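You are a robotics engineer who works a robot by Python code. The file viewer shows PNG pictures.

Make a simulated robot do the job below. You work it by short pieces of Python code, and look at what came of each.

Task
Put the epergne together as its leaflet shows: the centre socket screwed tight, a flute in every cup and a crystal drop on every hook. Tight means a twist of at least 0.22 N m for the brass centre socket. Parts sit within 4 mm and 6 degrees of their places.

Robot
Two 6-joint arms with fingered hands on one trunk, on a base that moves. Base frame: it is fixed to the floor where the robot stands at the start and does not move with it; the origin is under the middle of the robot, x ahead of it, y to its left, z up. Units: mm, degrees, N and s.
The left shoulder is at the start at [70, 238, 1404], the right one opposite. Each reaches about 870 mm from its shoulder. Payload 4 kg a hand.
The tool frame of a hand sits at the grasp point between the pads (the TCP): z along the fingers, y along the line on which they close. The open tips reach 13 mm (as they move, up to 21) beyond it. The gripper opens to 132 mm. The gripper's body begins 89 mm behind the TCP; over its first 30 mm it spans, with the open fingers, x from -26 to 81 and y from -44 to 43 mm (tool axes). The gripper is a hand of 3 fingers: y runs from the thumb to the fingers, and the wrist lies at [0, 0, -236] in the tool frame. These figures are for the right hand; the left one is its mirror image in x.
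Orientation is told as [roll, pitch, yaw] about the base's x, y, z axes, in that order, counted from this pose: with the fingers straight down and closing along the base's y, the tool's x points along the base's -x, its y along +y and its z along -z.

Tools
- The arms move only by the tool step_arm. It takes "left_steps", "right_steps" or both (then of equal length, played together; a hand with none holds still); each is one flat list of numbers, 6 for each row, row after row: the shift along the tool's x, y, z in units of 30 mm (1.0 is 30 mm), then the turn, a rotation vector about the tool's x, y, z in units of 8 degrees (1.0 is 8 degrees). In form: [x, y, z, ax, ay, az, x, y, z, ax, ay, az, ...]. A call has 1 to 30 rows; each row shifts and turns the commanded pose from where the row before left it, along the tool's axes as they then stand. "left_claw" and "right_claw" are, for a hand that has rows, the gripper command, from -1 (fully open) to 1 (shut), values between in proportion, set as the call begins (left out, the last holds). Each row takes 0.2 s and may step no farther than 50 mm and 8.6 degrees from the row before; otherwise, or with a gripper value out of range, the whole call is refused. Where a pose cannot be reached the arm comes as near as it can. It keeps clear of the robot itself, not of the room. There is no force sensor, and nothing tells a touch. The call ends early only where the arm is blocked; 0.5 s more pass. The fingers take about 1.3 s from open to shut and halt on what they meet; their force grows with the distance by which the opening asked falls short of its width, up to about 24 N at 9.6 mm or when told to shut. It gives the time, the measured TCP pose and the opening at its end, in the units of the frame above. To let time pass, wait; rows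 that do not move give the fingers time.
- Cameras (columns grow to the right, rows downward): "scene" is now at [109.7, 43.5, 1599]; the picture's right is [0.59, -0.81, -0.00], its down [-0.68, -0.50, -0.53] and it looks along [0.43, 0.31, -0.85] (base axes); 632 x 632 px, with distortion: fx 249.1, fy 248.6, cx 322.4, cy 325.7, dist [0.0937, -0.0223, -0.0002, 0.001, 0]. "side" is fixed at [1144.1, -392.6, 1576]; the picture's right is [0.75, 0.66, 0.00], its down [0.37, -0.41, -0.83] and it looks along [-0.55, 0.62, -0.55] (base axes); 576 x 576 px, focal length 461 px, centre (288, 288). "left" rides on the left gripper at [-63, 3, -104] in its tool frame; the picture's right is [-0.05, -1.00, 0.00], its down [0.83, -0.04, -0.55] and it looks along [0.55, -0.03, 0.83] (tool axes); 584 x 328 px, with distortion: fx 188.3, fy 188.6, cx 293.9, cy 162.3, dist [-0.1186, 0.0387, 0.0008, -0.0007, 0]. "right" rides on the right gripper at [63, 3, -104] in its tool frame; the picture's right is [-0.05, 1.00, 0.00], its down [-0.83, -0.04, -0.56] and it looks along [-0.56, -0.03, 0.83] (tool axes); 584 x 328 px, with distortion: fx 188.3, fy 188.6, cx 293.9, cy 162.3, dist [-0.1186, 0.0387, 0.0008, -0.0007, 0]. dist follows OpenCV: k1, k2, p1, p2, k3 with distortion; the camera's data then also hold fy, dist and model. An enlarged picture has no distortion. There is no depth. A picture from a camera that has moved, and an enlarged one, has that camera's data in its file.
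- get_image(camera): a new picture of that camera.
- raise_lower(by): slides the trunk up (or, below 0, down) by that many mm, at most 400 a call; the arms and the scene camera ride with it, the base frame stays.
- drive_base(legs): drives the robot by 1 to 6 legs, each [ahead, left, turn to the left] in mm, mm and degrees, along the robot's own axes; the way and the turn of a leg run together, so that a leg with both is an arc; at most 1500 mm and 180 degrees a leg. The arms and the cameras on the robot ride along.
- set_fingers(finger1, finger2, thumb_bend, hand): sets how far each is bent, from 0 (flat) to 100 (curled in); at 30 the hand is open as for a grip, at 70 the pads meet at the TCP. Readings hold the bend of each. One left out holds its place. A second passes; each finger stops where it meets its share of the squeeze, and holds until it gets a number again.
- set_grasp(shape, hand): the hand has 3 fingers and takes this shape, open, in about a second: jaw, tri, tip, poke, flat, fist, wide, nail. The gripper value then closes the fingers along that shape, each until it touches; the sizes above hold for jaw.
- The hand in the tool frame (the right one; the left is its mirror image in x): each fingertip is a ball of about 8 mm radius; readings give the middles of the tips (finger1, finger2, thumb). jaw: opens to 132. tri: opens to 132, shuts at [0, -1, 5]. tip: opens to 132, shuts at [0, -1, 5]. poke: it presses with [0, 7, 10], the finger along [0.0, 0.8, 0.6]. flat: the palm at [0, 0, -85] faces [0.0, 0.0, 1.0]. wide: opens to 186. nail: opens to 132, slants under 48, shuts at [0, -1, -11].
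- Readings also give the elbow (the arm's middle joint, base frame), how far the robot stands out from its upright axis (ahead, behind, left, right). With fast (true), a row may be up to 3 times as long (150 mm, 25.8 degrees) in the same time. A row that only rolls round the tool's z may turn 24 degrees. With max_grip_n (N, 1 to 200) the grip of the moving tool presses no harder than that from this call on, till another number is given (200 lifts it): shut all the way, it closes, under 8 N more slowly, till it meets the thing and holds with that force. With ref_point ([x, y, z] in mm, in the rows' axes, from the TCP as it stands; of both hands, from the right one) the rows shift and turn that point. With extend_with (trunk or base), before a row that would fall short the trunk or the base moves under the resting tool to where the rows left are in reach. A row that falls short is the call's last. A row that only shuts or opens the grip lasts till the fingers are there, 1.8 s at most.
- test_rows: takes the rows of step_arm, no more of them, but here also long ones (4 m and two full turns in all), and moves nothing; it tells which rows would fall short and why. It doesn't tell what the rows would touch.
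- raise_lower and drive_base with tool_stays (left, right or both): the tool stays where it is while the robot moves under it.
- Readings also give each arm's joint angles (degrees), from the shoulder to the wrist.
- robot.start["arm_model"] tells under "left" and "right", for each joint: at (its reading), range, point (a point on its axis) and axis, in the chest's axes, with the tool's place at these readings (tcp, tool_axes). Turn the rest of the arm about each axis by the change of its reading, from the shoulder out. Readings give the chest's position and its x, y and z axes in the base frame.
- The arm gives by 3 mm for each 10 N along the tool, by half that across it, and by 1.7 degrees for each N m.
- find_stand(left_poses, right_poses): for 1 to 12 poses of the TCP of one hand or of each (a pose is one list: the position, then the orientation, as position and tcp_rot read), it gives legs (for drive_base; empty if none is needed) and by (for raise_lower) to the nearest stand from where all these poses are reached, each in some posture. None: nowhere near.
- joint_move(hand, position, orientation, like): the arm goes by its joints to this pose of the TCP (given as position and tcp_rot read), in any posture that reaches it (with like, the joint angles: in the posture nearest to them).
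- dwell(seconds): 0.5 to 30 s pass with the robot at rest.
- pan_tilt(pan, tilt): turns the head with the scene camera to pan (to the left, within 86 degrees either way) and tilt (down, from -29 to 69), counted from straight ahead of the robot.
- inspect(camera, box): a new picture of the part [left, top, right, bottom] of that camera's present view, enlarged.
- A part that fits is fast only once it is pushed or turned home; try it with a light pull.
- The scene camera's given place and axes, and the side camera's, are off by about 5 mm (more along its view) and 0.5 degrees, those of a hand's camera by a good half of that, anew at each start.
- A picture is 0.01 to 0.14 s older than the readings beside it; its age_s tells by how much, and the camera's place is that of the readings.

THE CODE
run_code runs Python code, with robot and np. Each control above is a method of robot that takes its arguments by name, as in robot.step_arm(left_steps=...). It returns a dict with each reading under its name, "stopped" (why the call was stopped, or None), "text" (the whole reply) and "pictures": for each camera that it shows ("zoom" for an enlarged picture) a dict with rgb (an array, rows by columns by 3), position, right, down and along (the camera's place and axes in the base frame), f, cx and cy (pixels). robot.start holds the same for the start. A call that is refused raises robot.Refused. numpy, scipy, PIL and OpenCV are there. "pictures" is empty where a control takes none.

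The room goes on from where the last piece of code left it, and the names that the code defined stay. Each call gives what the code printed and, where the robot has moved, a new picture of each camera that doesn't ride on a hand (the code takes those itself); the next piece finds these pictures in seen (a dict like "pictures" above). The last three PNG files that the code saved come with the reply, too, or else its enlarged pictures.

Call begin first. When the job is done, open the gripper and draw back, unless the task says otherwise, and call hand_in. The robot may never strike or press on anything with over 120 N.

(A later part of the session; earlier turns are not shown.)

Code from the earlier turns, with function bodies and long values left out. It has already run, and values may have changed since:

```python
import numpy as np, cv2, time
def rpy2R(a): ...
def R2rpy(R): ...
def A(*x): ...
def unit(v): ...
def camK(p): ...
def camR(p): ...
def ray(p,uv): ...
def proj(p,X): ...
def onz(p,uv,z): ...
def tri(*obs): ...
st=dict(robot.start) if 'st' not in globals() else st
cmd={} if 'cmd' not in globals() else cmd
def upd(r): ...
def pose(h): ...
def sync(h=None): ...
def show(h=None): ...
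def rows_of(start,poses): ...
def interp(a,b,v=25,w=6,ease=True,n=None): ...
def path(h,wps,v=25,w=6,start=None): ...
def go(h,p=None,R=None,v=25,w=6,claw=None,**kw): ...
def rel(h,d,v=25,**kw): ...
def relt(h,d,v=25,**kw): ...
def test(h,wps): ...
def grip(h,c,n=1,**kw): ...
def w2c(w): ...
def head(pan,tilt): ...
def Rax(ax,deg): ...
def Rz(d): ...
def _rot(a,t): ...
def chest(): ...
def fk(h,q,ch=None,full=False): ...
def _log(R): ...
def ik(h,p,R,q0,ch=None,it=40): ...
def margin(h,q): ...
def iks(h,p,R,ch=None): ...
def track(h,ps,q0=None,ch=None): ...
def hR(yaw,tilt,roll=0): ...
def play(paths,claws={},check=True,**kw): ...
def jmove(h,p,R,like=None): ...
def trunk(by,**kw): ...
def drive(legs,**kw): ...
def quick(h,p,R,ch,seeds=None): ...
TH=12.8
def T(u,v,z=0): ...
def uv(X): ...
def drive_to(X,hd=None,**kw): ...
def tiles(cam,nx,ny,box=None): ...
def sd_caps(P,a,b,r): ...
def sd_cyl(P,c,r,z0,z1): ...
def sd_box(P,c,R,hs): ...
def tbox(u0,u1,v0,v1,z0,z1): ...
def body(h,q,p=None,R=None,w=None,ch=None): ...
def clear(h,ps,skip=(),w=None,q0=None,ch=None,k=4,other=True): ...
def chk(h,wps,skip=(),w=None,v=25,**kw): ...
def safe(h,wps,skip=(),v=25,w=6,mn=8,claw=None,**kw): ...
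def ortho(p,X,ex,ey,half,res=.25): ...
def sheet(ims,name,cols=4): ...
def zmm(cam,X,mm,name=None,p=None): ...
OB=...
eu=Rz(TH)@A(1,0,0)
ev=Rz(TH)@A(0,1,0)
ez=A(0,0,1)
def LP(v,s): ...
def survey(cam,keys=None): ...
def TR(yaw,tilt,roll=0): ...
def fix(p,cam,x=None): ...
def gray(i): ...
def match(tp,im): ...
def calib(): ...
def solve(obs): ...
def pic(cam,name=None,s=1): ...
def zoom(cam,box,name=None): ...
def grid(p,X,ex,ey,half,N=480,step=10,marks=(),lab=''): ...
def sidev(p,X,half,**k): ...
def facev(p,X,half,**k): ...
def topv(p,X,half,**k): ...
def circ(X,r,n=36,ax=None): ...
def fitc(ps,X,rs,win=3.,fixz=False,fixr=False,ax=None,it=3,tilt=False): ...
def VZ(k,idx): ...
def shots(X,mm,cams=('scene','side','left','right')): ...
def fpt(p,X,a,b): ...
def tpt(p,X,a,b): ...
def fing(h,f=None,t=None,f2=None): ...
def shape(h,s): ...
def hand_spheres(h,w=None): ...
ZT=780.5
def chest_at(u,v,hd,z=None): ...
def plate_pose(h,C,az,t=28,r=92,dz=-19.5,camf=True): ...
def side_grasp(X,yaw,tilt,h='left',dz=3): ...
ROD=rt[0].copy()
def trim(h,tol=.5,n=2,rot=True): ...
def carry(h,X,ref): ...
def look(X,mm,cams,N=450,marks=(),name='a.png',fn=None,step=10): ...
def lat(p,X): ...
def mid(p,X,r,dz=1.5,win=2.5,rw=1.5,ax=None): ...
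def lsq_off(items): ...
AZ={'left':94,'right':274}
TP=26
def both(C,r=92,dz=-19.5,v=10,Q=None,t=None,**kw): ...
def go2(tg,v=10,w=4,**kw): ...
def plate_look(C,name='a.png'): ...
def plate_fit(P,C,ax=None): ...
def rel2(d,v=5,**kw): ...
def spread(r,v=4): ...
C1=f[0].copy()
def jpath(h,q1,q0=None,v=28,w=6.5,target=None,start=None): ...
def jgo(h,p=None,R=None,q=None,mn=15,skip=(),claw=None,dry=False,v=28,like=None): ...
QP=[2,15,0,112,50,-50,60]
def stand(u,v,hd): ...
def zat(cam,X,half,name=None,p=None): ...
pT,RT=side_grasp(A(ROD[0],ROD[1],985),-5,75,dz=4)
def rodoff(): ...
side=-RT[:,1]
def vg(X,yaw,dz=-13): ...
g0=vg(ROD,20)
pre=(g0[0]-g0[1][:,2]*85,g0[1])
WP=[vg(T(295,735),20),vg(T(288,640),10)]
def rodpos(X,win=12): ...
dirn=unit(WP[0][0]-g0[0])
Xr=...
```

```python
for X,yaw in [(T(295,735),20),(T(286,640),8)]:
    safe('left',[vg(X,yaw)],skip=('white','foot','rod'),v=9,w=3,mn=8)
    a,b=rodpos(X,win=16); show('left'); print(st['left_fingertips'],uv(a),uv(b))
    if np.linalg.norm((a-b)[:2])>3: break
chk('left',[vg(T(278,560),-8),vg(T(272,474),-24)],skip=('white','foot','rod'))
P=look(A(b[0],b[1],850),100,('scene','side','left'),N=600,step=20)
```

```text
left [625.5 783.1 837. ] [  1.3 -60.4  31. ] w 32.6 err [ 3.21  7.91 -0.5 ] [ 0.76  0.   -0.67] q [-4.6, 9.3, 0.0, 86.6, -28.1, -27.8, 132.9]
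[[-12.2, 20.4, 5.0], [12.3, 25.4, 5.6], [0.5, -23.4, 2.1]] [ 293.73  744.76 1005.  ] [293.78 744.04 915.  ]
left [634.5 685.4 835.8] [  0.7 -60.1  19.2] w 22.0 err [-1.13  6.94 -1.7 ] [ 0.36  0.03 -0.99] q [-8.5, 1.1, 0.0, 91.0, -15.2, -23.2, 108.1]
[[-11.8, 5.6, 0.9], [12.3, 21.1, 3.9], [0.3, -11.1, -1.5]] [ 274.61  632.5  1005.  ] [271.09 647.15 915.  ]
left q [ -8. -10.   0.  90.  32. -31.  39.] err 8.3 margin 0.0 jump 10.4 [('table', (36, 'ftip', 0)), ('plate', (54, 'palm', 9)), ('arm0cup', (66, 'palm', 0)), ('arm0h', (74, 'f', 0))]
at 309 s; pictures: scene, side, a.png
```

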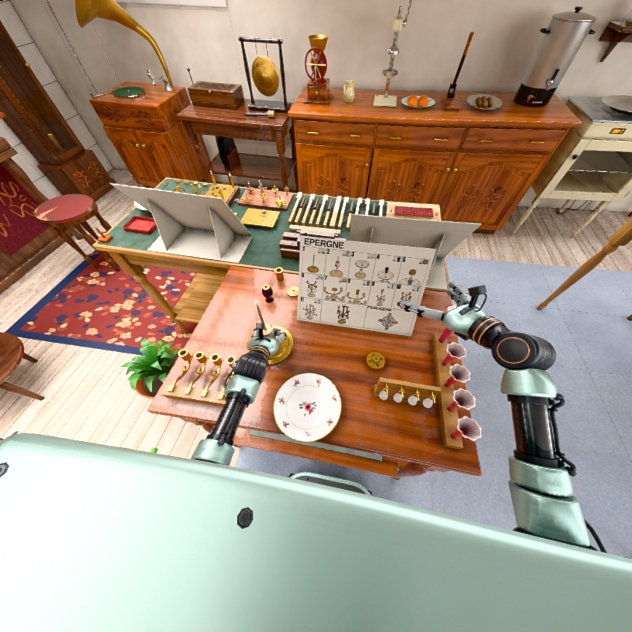

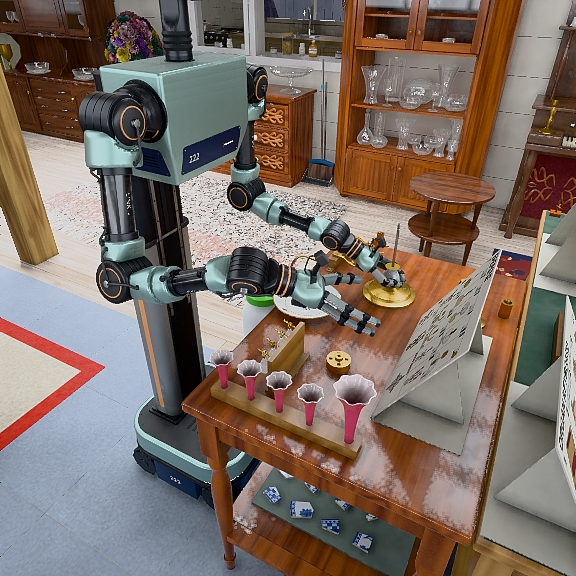

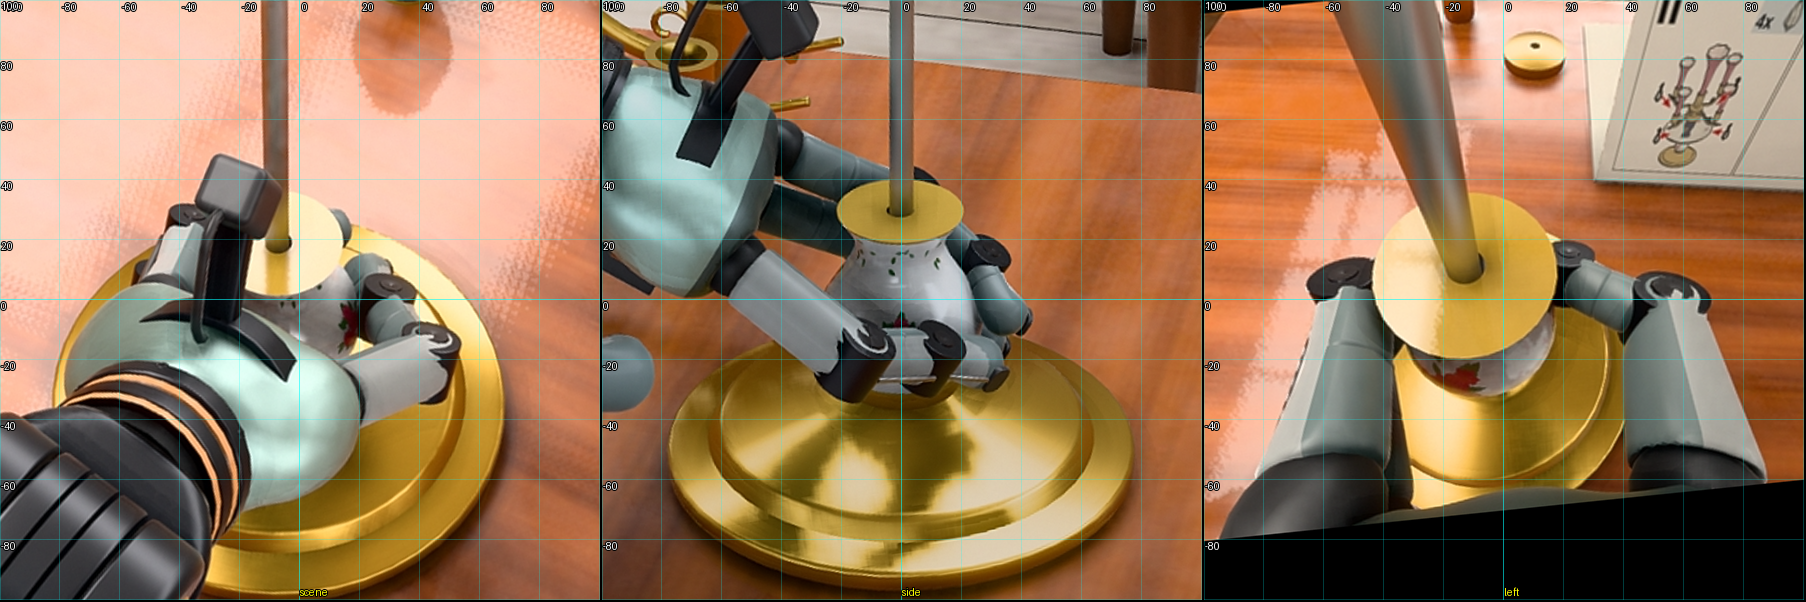

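```python
rel('left',ev*7,v=3); grip('left',w2c(80),n=5); relt('left',[0,0,-45],v=10); rel('left',[0,0,30],v=10); relt('left',[0,0,-45],v=10)
a,b=rodpos(T(271,660),win=10); print(uv(a),uv(b)); Xr=b.copy()
OB['white']=('cyl',Xr,28,819,880); OB['rod']=('cyl',Xr,5,ZT,1020); OB['foot']=('cyl',Xr,80,ZT,800)
safe('left',[(cmd['left'][0]+ez*40,None)],mn=10)
stand(-268,270,0)
def vg(X,yaw,dz=-18): return side_grasp(A(X[0],X[1],842),yaw,68,dz=dz)
g0=vg(Xr,0); pre=(g0[0]-g0[1][:,2]*80,g0[1])
chk('left',[(pre[0]+ez*50,pre[1]),pre,g0],skip=('white','foot'),w=76)
chk('left',[pre,g0,vg(T(272,470),0)],skip=('white','foot','rod'),w=50);
```

```text
[ 268.67  654.95 1005.  ] [269.04 654.72 915.  ]
None [167.8, 189.4, 12.5]
stand [-267.4   268.31] -0.3000000000000007
left q [-10.  22.   0.  82.  61.  -5.  50.] err 0.2 margin 13.1 jump 27.1 [('arm0cup', (5, 'f', 10)), ('arm0h', (31, 'f', 12)), ('rod', (33, 'ftip', 12)), ('table', (34, 'ftip', 14))]
left q [-11.  -6.   0.  87.  -8.  -8.  92.] err 0.2 margin 3.5 jump 27.0 [('arm0cup', (7, 'f', 6)), ('arm0h', (33, 'f', 9)), ('table', (34, 'ftip', 20)), ('plate', (38, 'palm', 20))]
at 320 s; pictures: scene, side, 754_zoom.png, 756_zoom.png
```

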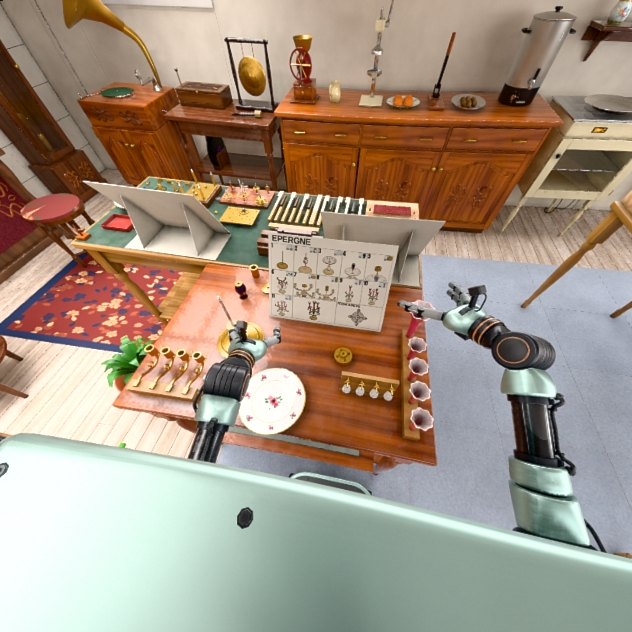

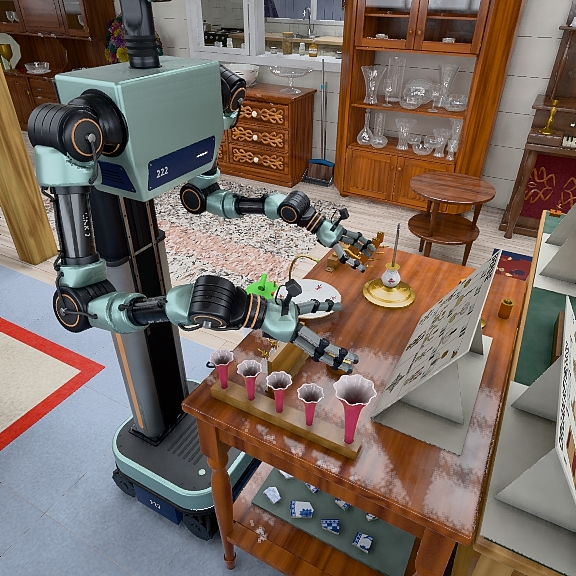

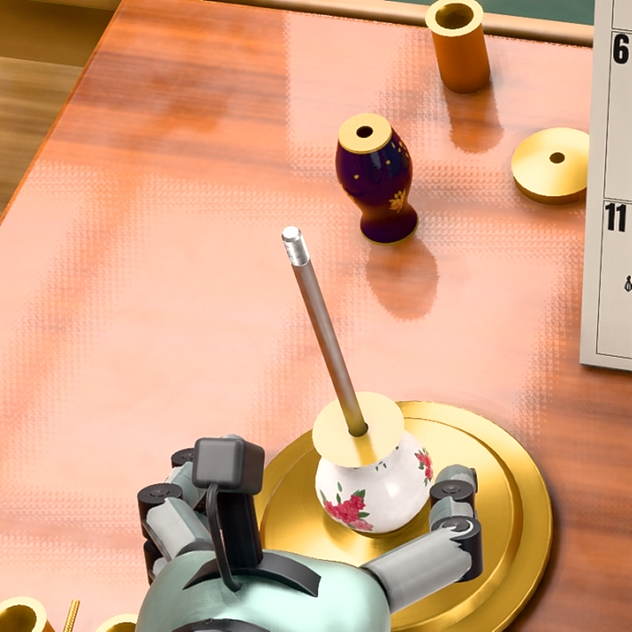

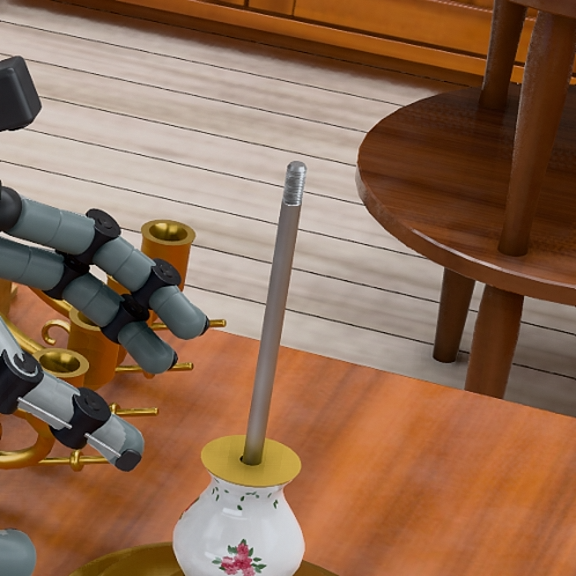

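```python
safe('right',[(cmd['right'][0]+ez*100,None)],mn=20); safe('left',[(cmd['left'][0]+ez*70,None)],mn=20)
trunk(-80)
g0=vg(Xr,8); pre=(g0[0]-g0[1][:,2]*60+ez*25,g0[1])
chk('left',[(pre[0]+ez*40,pre[1]),pre,g0],skip=('foot',),w=78)
chk('left',[pre,g0,vg(T(272,470),0)],skip=('white','foot','rod'),w=50);
```

```text
left q [-15.  24.   0. 101. -10. -21. 126.] err 0.0 margin 9.6 jump 10.3 [('white', (11, 'ftip', 10)), ('arm0cup', (25, 'f', 9)), ('rod', (27, 'ftip', 3)), ('table', (34, 'ftip', 12))]
left q [-14.  -8.   0. 104.  -3. -22.  85.] err 0.0 margin 1.5 jump 8.0 [('arm0cup', (29, 'f', 7)), ('table', (34, 'ftip', 19)), ('plate', (38, 'palm', 19)), ('arm0h', (40, 'f', 9))]
at 324 s; pictures: scene, side
```

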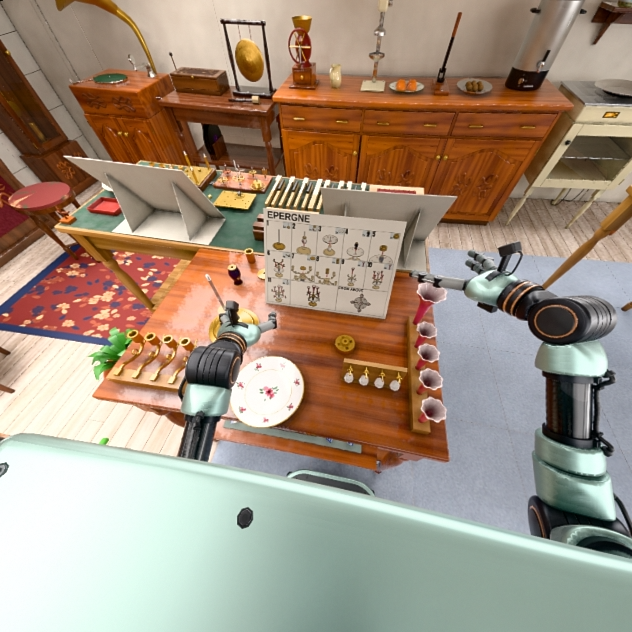

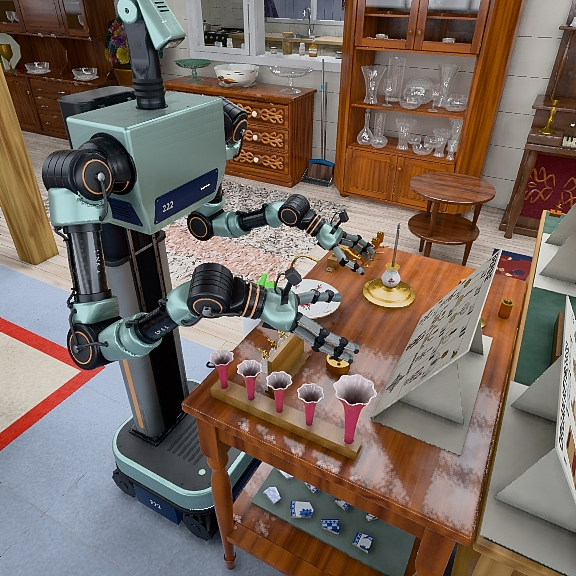

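```python
safe('left',[(pre[0]+ez*40,pre[1]),pre,g0],skip=('foot',),mn=6,v=15); grip('left',w2c(44),n=5); print(st['left_fingertips'])
safe('left',[vg(T(272,560),2)],skip=('white','foot','rod'),v=8,w=3,mn=8); show('left'); print(st['left_fingertips'])
a,b=rodpos(T(270,577),win=12); print(uv(a),uv(b))
P=look(A(b[0],b[1],860),90,('scene','side','left'),N=500,step=20)
```

```text
[[-12.2, 30.2, 5.6], [12.1, 30.4, 4.6], [-0.4, -31.8, 5.0]]
left [644.6 604.5 835.5] [  0.2 -67.7  14.4] w 44.8 err [-0.71  6.89  0.24] [-0.    0.31 -0.21] q [-14.1, 10.5, 0.0, 104.5, -0.4, -22.6, 101.1]
[[-12.2, 30.2, 5.6], [12.1, 30.4, 4.6], [-0.3, -31.0, 4.3]]
[ 263.97  582.3  1005.  ] [263.63 582.79 915.  ]
at 333 s; pictures: scene, side, a.png
```

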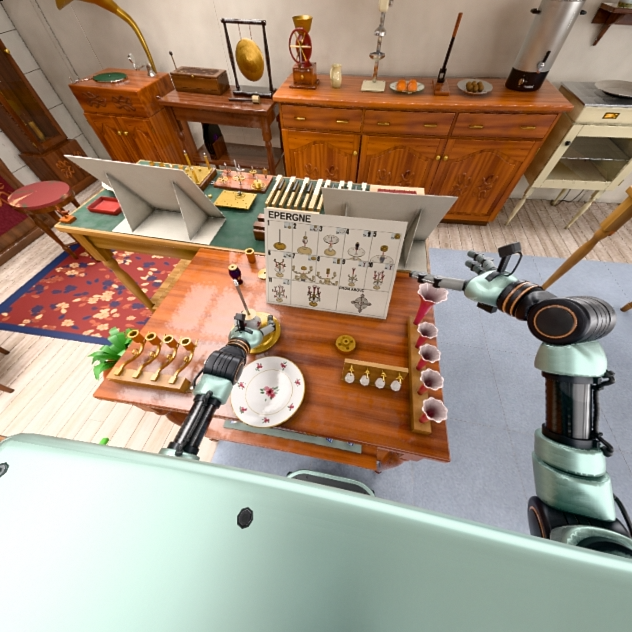

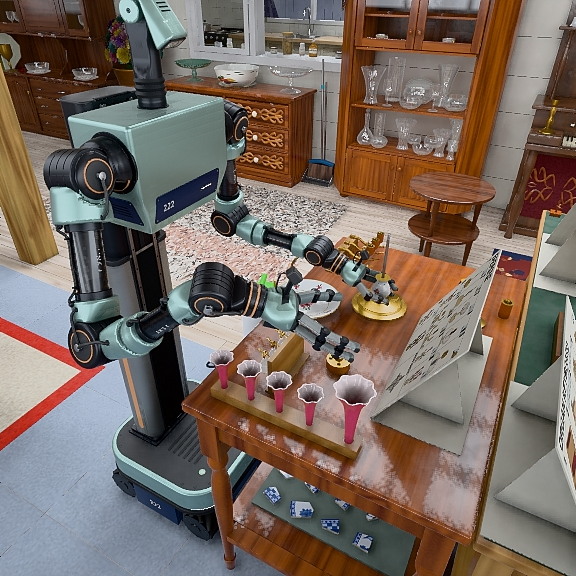

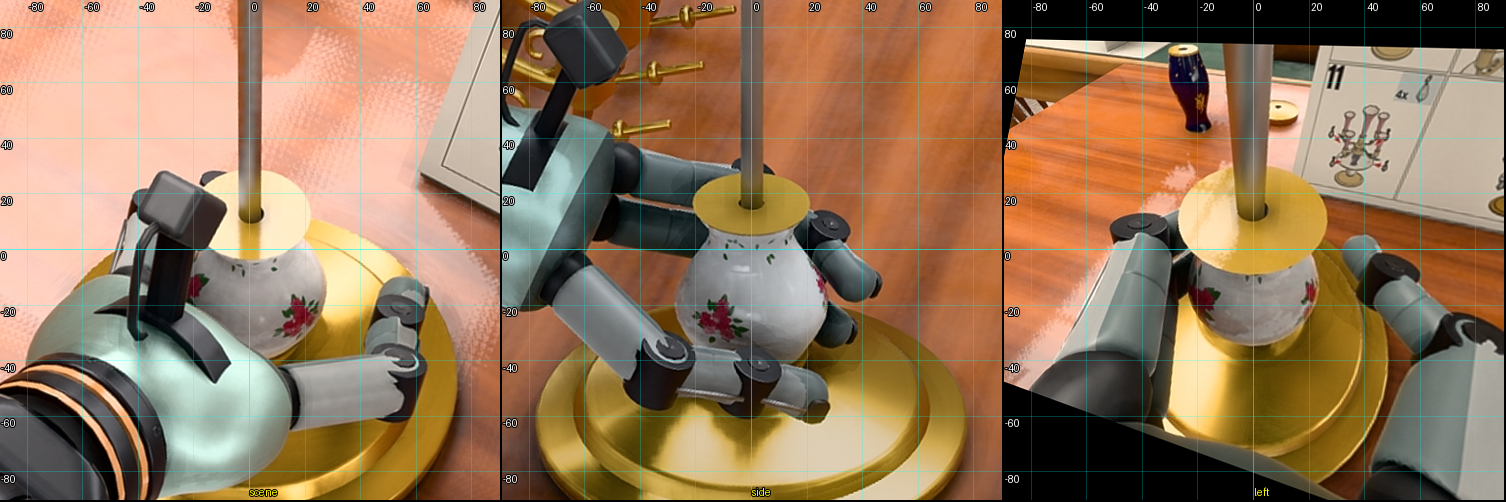

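```python
safe('left',[vg(T(277,456),-7)],skip=('white','foot','rod'),v=8,w=3,mn=8); show('left')
rel('left',ev*20,v=4); grip('left',w2c(84),n=4)
a,b=rodpos(T(268,478),win=12); print(uv(a),uv(b)); Xr=(a+b)/2
OB['white']=('cyl',Xr,28,819,880); OB['rod']=('cyl',Xr,5,ZT,1020); OB['foot']=('cyl',Xr,80,ZT,800)
safe('left',[(cmd['left'][0]-cmd['left'][1][:,2]*75+ev*4,None),(T(170,560,980),TR(-20,60,0))],mn=4,v=14)
P=look(A(Xr[0],Xr[1],900),135,('scene','side','left'),N=500,step=20)
```

```text
left [673.7 500.6 834.2] [ -0.8 -68.1   5.9] w 45.0 err [ 0.01  5.88 -1.06] [-0.29 -0.13 -0.64] q [-12.9, -4.5, 0.0, 104.0, 15.8, -24.4, 68.3]
[ 262.67  474.49 1005.  ] [260.16 482.81 915.  ]
Traceback (most recent call last):
  File "code65", line 6, in <module>
    safe('left',[(cmd['left'][0]-cmd['left'][1][:,2]*75+ev*4,None),(T(170,560,980),TR(-20,60,0))],mn=4,v=14)
    ~~~~^^^^^^^^^^^^^^^^^^^^^^^^^^^^^^^^^^^^^^^^^^^^^^^^^^^^^^^^^^^^^^^^^^^^^^^^^^^^^^^^^^^^^^^^^^^^^^^^^^^^
RuntimeError: left path not reachable by my model (array([-41.18,  76.47,   0.  , 141.43, -30.68, -25.42, 160.33]), np.float64(142.9), np.float64(0.0), np.float64(31.8))
at 340 s; pictures: scene, side, 782_zoom.png, 784_zoom.png
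```

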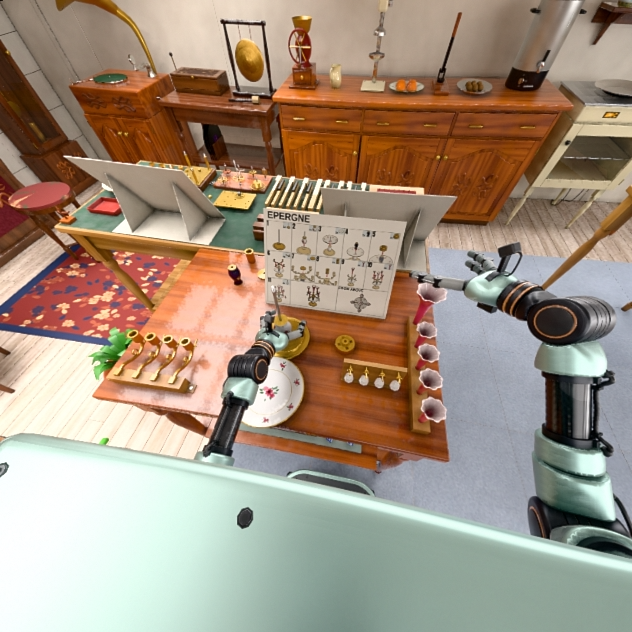

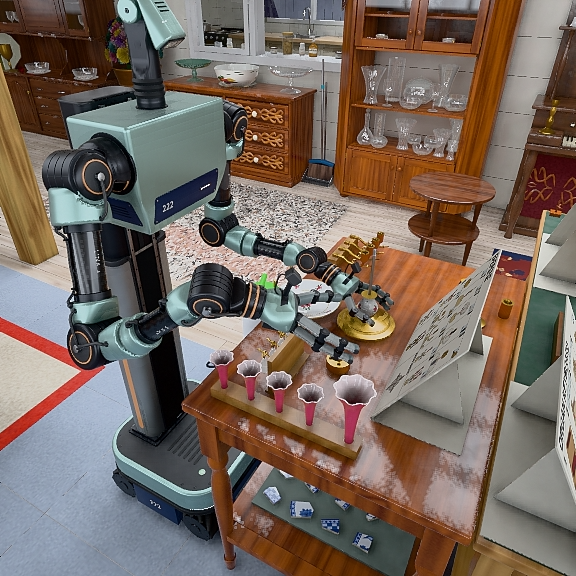

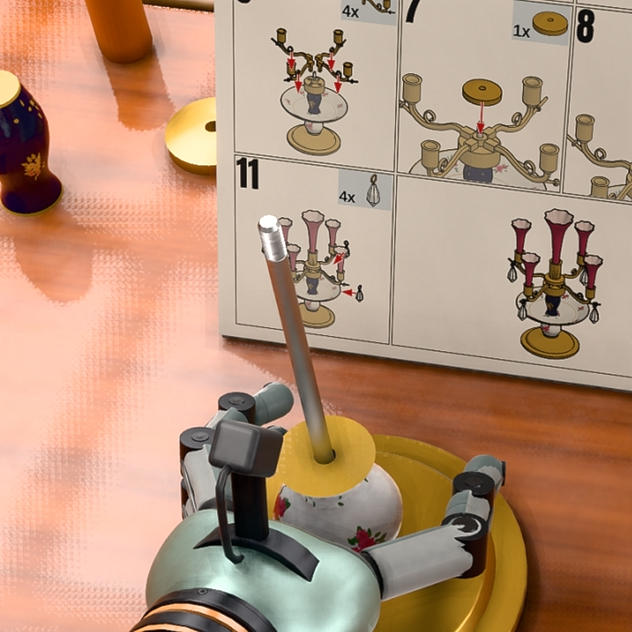

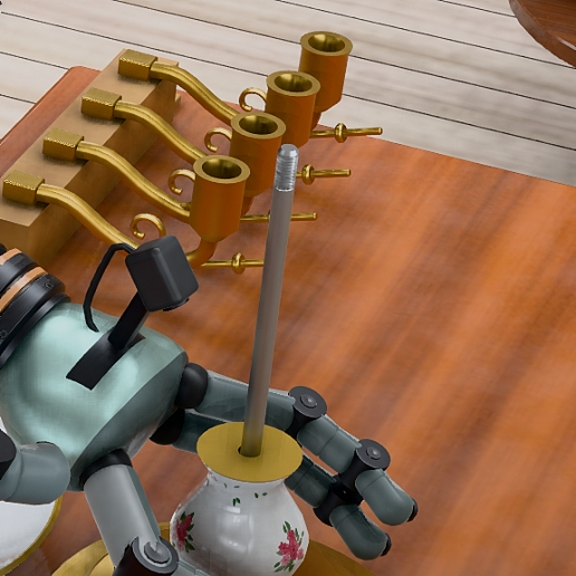

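```python
Xr=a.copy(); OB['white']=('cyl',Xr,28,819,880); OB['rod']=('cyl',Xr,5,ZT,1020); OB['foot']=('cyl',Xr,80,ZT,800)
safe('left',[(cmd['left'][0]-cmd['left'][1][:,2]*85+ev*3,None)],mn=4,v=14)
trunk(215); show()
jgo('left',q=QP); jgo('right',q=QP)
stand(-385,410,8)
a,b=rodpos(Xr,win=5); print(uv(a),uv(b))
P=look(A(Xr[0],Xr[1],900),135,('scene','side'),N=600,step=20)
```

```text
left [ 591.8  510.9 1081.4] [ -0.4 -68.1   6.4] w 81.1 err [0. 0. 0.] [0. 0. 0.] q [-27.4, 1.7, 0.0, 120.6, 14.6, -25.8, 76.1]
right [ 790.8  153.  1288. ] [  -8.4   70.3 -143.2] w 131.5 err [0. 0. 0.] [0. 0. 0.] q [10.0, 19.4, 0.0, 121.4, 46.5, -61.6, 75.5]
None [16.3, 306.9, 21.2]
stand [-389.1   416.45] 8.399999999999999
[ 262.61  474.68 1005.  ] [262.65 474.18 915.  ]
at 351 s; pictures: scene, side, a.png
```

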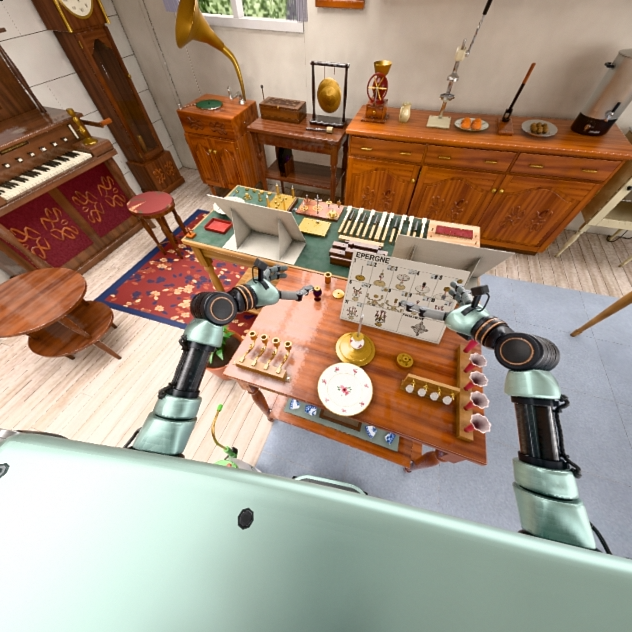

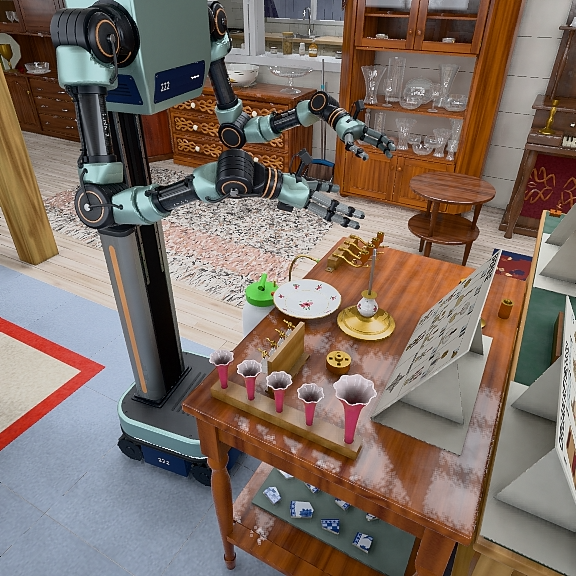

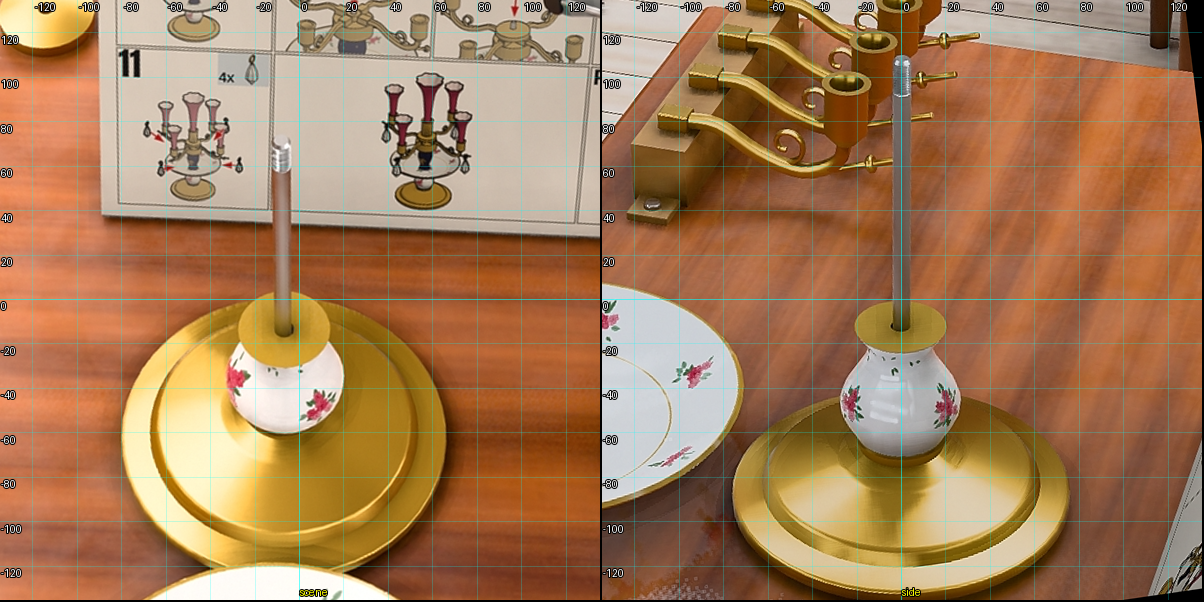

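```python
a,b=rodpos(T(260.2,482.7),win=2.5); print(uv(a),uv(b))
f=fitc(list(P.values()),A(b[0],b[1],879.4),[21],1.5); print(uv(f[0]),f[1:])
ROD=A(a[0],a[1],1017.3); Xr=ROD.copy(); OB['white']=('cyl',Xr,28,819,880); OB['rod']=('cyl',Xr,5,ZT,1020); OB['foot']=('cyl',Xr,80,ZT,800)
for h in AZ:
    p,R=plate_pose(h,C1,AZ[h],t=TP,r=113); jgo(h,p+ez*130,R,dry=True)
```

```text
[ 259.66  483.11 1005.  ] [260.5  481.52 915.  ]
[259.7  481.62 880.22] (array([20.99]), np.float64(0.76))
left [ 13.  -6.   0.  77.  20. -91.  87.] [ 70.81 574.77 934.76] (np.float64(0.0), np.float64(3.8), np.float64(3.1)) [('plate', (97, 'ftip', 13)), ('arm0cup', (104, 'f', 10)), ('armrack', (116, 'f', 13)), ('table', (120, 'ftip', 13))]
right [  7.  -5.   0.  85.  21. -89.  95.] [ 84.38 380.81 934.76] (np.float64(0.0), np.float64(4.5), np.float64(3.3)) [('drops', (30, 'ftip', 10)), ('droprack', (36, 'ftip', 10)), ('plate', (98, 'ftip', 12)), ('table', (109, 'ftip', 12))]
at 351 s; pictures: 801_zoom.png, 803_zoom.png
```

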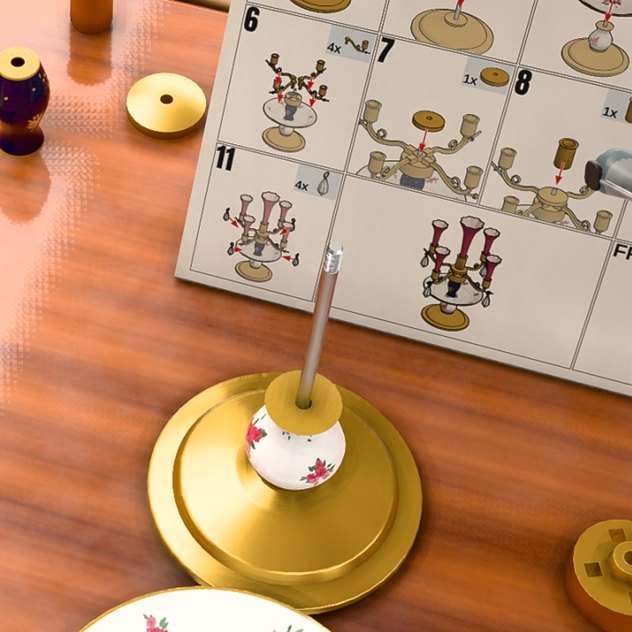

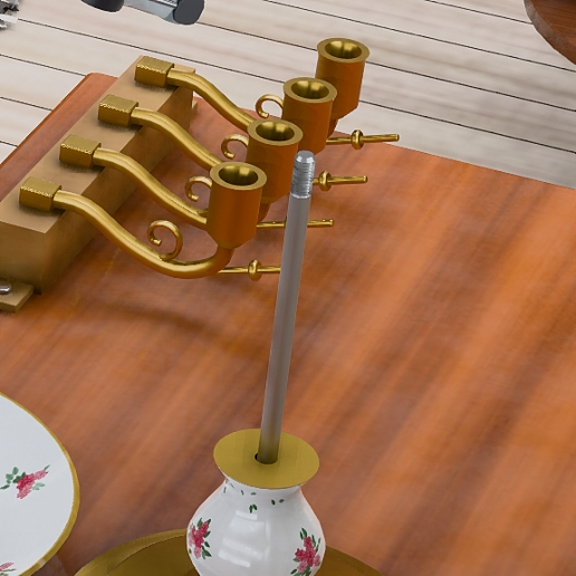

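```python
ROD=T(260.2,481.8,1017.3)
for h in AZ:
    grip(h,w2c(60),n=1); p,R=plate_pose(h,C1,AZ[h],t=TP,r=113); jgo(h,p+ez*170,R)
for h in AZ: fing(h,63.5,50); fing(h,63.5,50); print(st[h+'_fingertips'])
for h in AZ:
    p,R=plate_pose(h,C1,AZ[h],t=TP,r=112); chk(h,[(p,R)],w=(25,66),skip=('table',))
both(C1,112,-19.5+12,v=15); trim('left',n=1); trim('right',n=1); show()
both(C1,112,-19.5,v=5); both(C1,92,-20,v=4); show()
for h in AZ: fing(h,None,70)
both(C1,88,-20,v=2); both(C1+ez*6,88,-20,v=2); show()
for h in AZ: fing(h,None,73.5)
P=plate_look(C1+ez*6); f,g=plate_fit(P,C1+ez*6)
```

```text
[[-12.6, 20.7, 5.1], [12.5, 20.2, 5.0], [-0.1, -42.9, 4.0]]
[[12.0, 20.1, 4.6], [-11.6, 20.4, 5.1], [-0.4, -42.3, 4.0]]
left q [ 24.  -4.   0.  35.  25. -63.  75.] err 0.1 margin 3.5 jump 10.1 [('plate', (0, 'thtip', 7)), ('armtab', (40, 'f', 7)), ('armrack', (54, 'f', 7)), ('arm0root', (80, 'f', 7))]
right q [ 15.  -4.   0.  49.  25. -64.  84.] err 0.0 margin 3.9 jump 8.2 [('plate', (0, 'thtip', 7)), ('drops', (19, 'palm', 7)), ('droprack', (33, 'cam', 7)), ('dropbase', (55, 'f', 7))]
left [429.2 561.2 817.5] [-26.2  -0.1  16.7] w 47.2 err [-0.8  -1.02  0.74] [-0.16 -0.15 -0.1 ] q [20.5, -4.2, 0.0, 43.8, 24.2, -67.5, 77.1]
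right [486.1 377.7 816.9] [ -26.     0.4 -162.9] w 48.5 err [ 0.48 -0.3   0.14] [ 0.12 -0.38  0.3 ] q [13.0, -3.7, 0.0, 55.0, 24.2, -67.2, 85.5]
left [435.8 544.  803.3] [-26.2  -0.2  16.7] w 47.2 err [ 0.01  0.93 -0.96] [-0.13 -0.25 -0.1 ] q [23.7, -6.0, 0.0, 35.9, 23.5, -62.4, 76.4]
right [479.8 398.4 804.9] [ -26.     0.3 -162.9] w 48.5 err [-0.04  1.26  0.64] [ 0.09 -0.29  0.3 ] q [15.1, -5.8, 0.0, 49.5, 22.8, -63.5, 85.4]
left [435.4 539.7 809.2] [-26.2  -0.1  16.7] w 16.3 err [-1.54  0.46 -1.06] [-0.16 -0.15 -0.1 ] q [21.9, -6.4, 0.0, 39.9, 22.6, -64.4, 77.6]
right [479.9 401.7 811.3] [ -26.     0.3 -162.9] w 18.5 err [1.21 0.73 1.04] [ 0.09 -0.29  0.3 ] q [14.6, -6.2, 0.0, 51.0, 22.1, -64.5, 86.1]
hole [ 75.53 478.78 791.89] 0.99 rim [ 75.75 478.84 817.16] [97.12] 0.7 tilt(u,v) [ 1.01 -0.03]
at 380 s; pictures: scene, side, a.png
```

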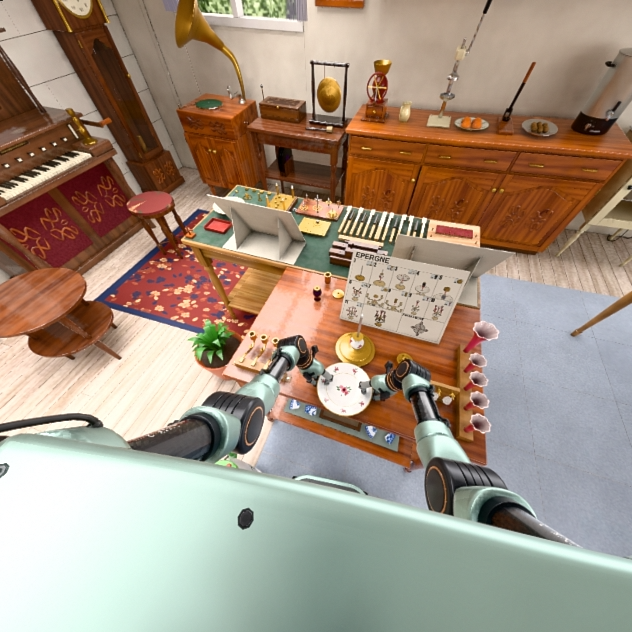

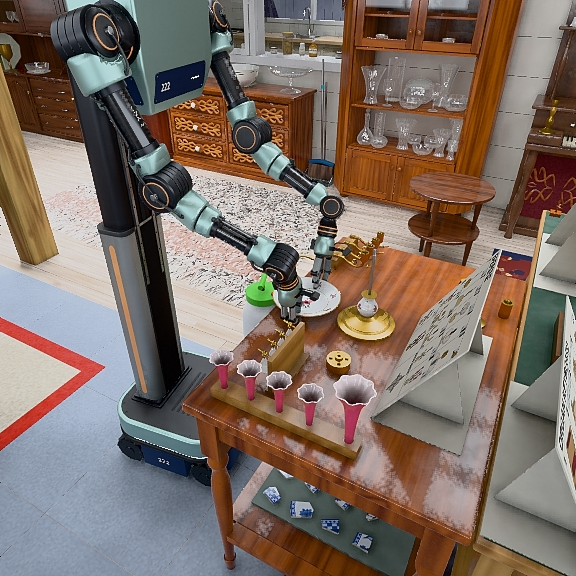

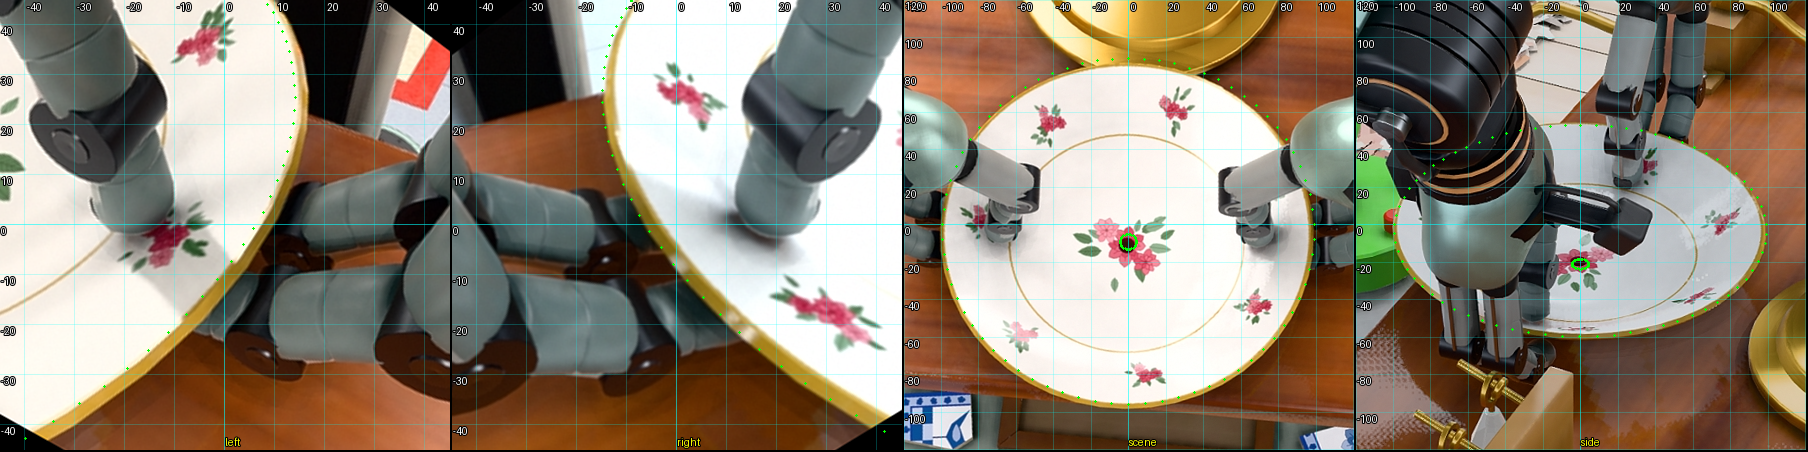

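```python
OB.pop('plate')
for h in AZ:
    chk(h,[plate_pose(h,C1+ez*120,AZ[h],t=33,r=88,dz=-20),plate_pose(h,C1+ez*250,AZ[h],t=35,r=88,dz=-20)],w=(25,0),skip=('table',))
both(C1+ez*120,88,-20,t=33,v=8)
for h in AZ: fing(h,None,75)
P=plate_look(C1+ez*120,'b.png'); f,g=plate_fit(P,C1+ez*120)
```

```text
left q [  14.   -5.    0.   95.   31. -108.   97.] err 0.2 margin 3.2 jump 8.5 [('armtab', (69, 'f', 0)), ('armrack', (80, 'f', 0)), ('other', (85, 'th-th', 0)), ('arm0root', (105, 'f', 0))]
right q [   8.   -5.    0.  102.   31. -104.  104.] err 0.2 margin 3.3 jump 7.2 [('drops', (43, 'palm', 0)), ('droprack', (60, 'cam', 0)), ('dropbase', (79, 'f', 0)), ('other', (84, 'th-th', 0))]
hole [ 75.83 479.67 903.08] 0.49 rim [ 77.   479.15 930.3 ] [97.63] 0.31 tilt(u,v) [-1.27  0.57]
at 386 s; pictures: scene, side, b.png
```

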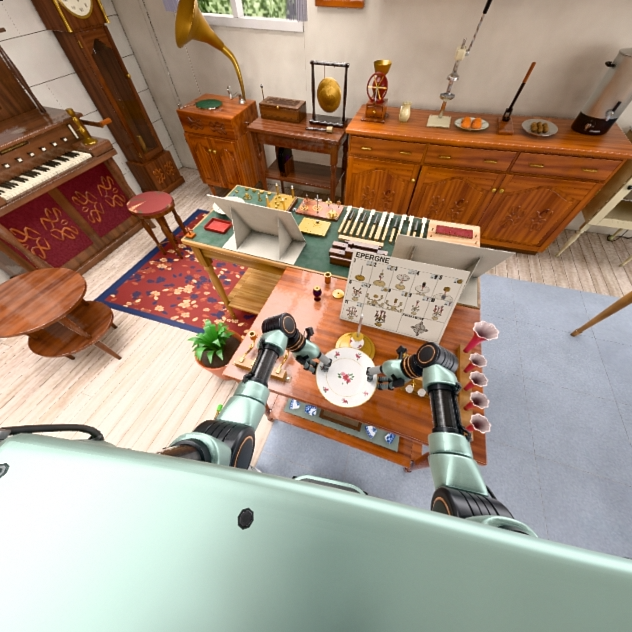

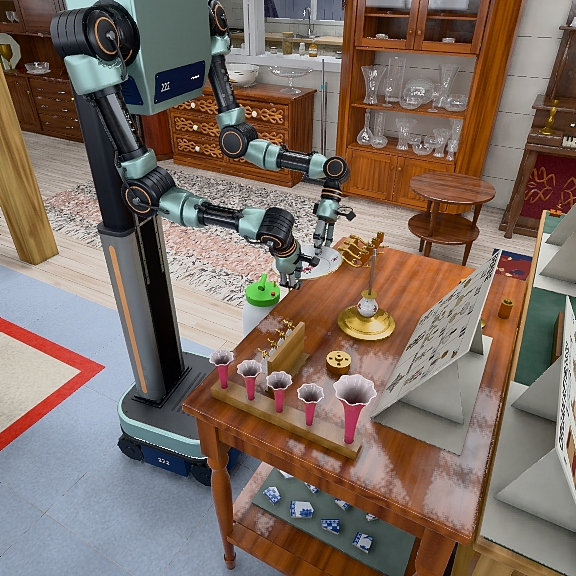

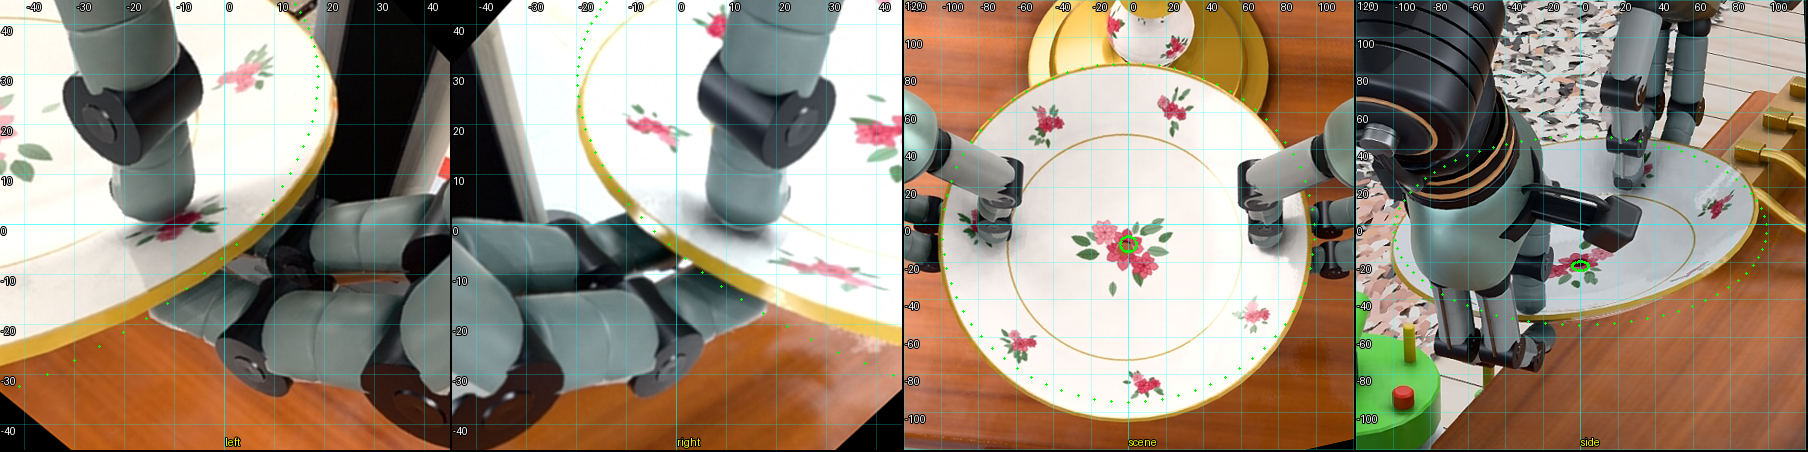

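```python
def plate_fit(P,C,ax=None,win=4):
    ax=ez if ax is None else ax
    g=fitc(list(P.values()),C,[97.3],win,it=5,tilt=True,ax=ax,fixr=True)
    f=fitc(list(P.values()),g[0]-g[3]*25.6,[4.47],2.5,it=4,fixr=True,ax=g[3])
    print('hole',uv(f[0]),f[2],'rim',uv(g[0]),g[1],g[2],'tilt(u,v)',np.degrees(Rz(-TH)@g[3])[:2]); return f,g
f,g=plate_fit(P,T(73,479,929),unit(ez-eu*np.tan(np.radians(8))),win=6)
sheet([facev(p,g[0],120,N=700,step=20,marks=[circ(g[0],97.3,72,g[3]),circ(f[0],4.5)]) for p in P.values()],'a.png',2)
for h in AZ:
    p,R=pose(h); print(h,st[h+'_bend'],[uv(p+R@A(t)).round(1) for t in st[h+'_fingertips']])
```

```text
hole [ 75.3  480.17 905.47] 0.88 rim [ 71.36 479.38 930.18] [97.3] 0.65 tilt(u,v) [-8.23 -1.31]
left [63.0, 62.0, 75.0] [array([ 82.2, 565.8, 910.2]), array([ 57.8, 561.4, 908.3]), array([ 70.9, 550.2, 924.9])]
right [65.0, 63.0, 74.0] [array([ 95.2, 394. , 914.5]), array([ 71.4, 388.2, 912.1]), array([ 82.7, 406.5, 927.8])]
at 386 s; pictures: a.png
```

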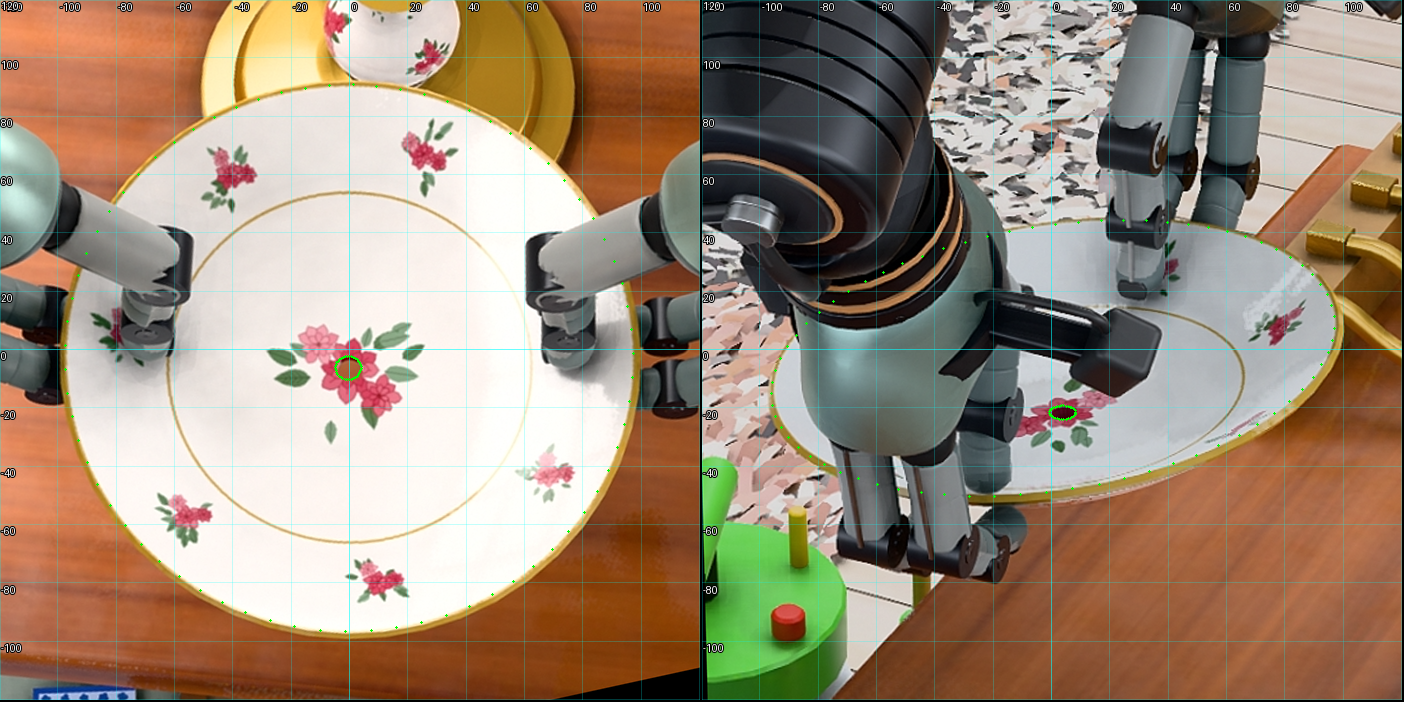

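```python
for h in AZ: fing(h,63.5,77)
for h in AZ:
    p,R=pose(h); print(h,st[h+'_bend'],[uv(p+R@A(t)).round(1) for t in st[h+'_fingertips']])
P={c:zmm(c,g[0],125) for c in ('scene','side')}
f,g=plate_fit(P,g[0],g[3],win=7)
ims=[facev(p,g[0],120,N=500,step=20,marks=[circ(g[0],97.3,72,g[3]),circ(f[0],4.5)]) for p in P.values()]
sheet(ims,'a.png',2)
```

```text
left [64.0, 62.0, 77.0] [array([ 81.9, 565.6, 913.7]), array([ 57.6, 567.9, 912.6]), array([ 71.2, 554.9, 926.7])]
right [63.0, 64.0, 70.0] [array([ 95.4, 390.6, 911.5]), array([ 71.7, 388.6, 913.5]), array([ 83.3, 404.5, 925.7])]
hole [ 69.81 479.83 903.49] 0.79 rim [ 67.64 479.52 928.73] [97.3] 0.6 tilt(u,v) [-3.76 -0.86]
at 389 s; pictures: scene, side, a.png
```

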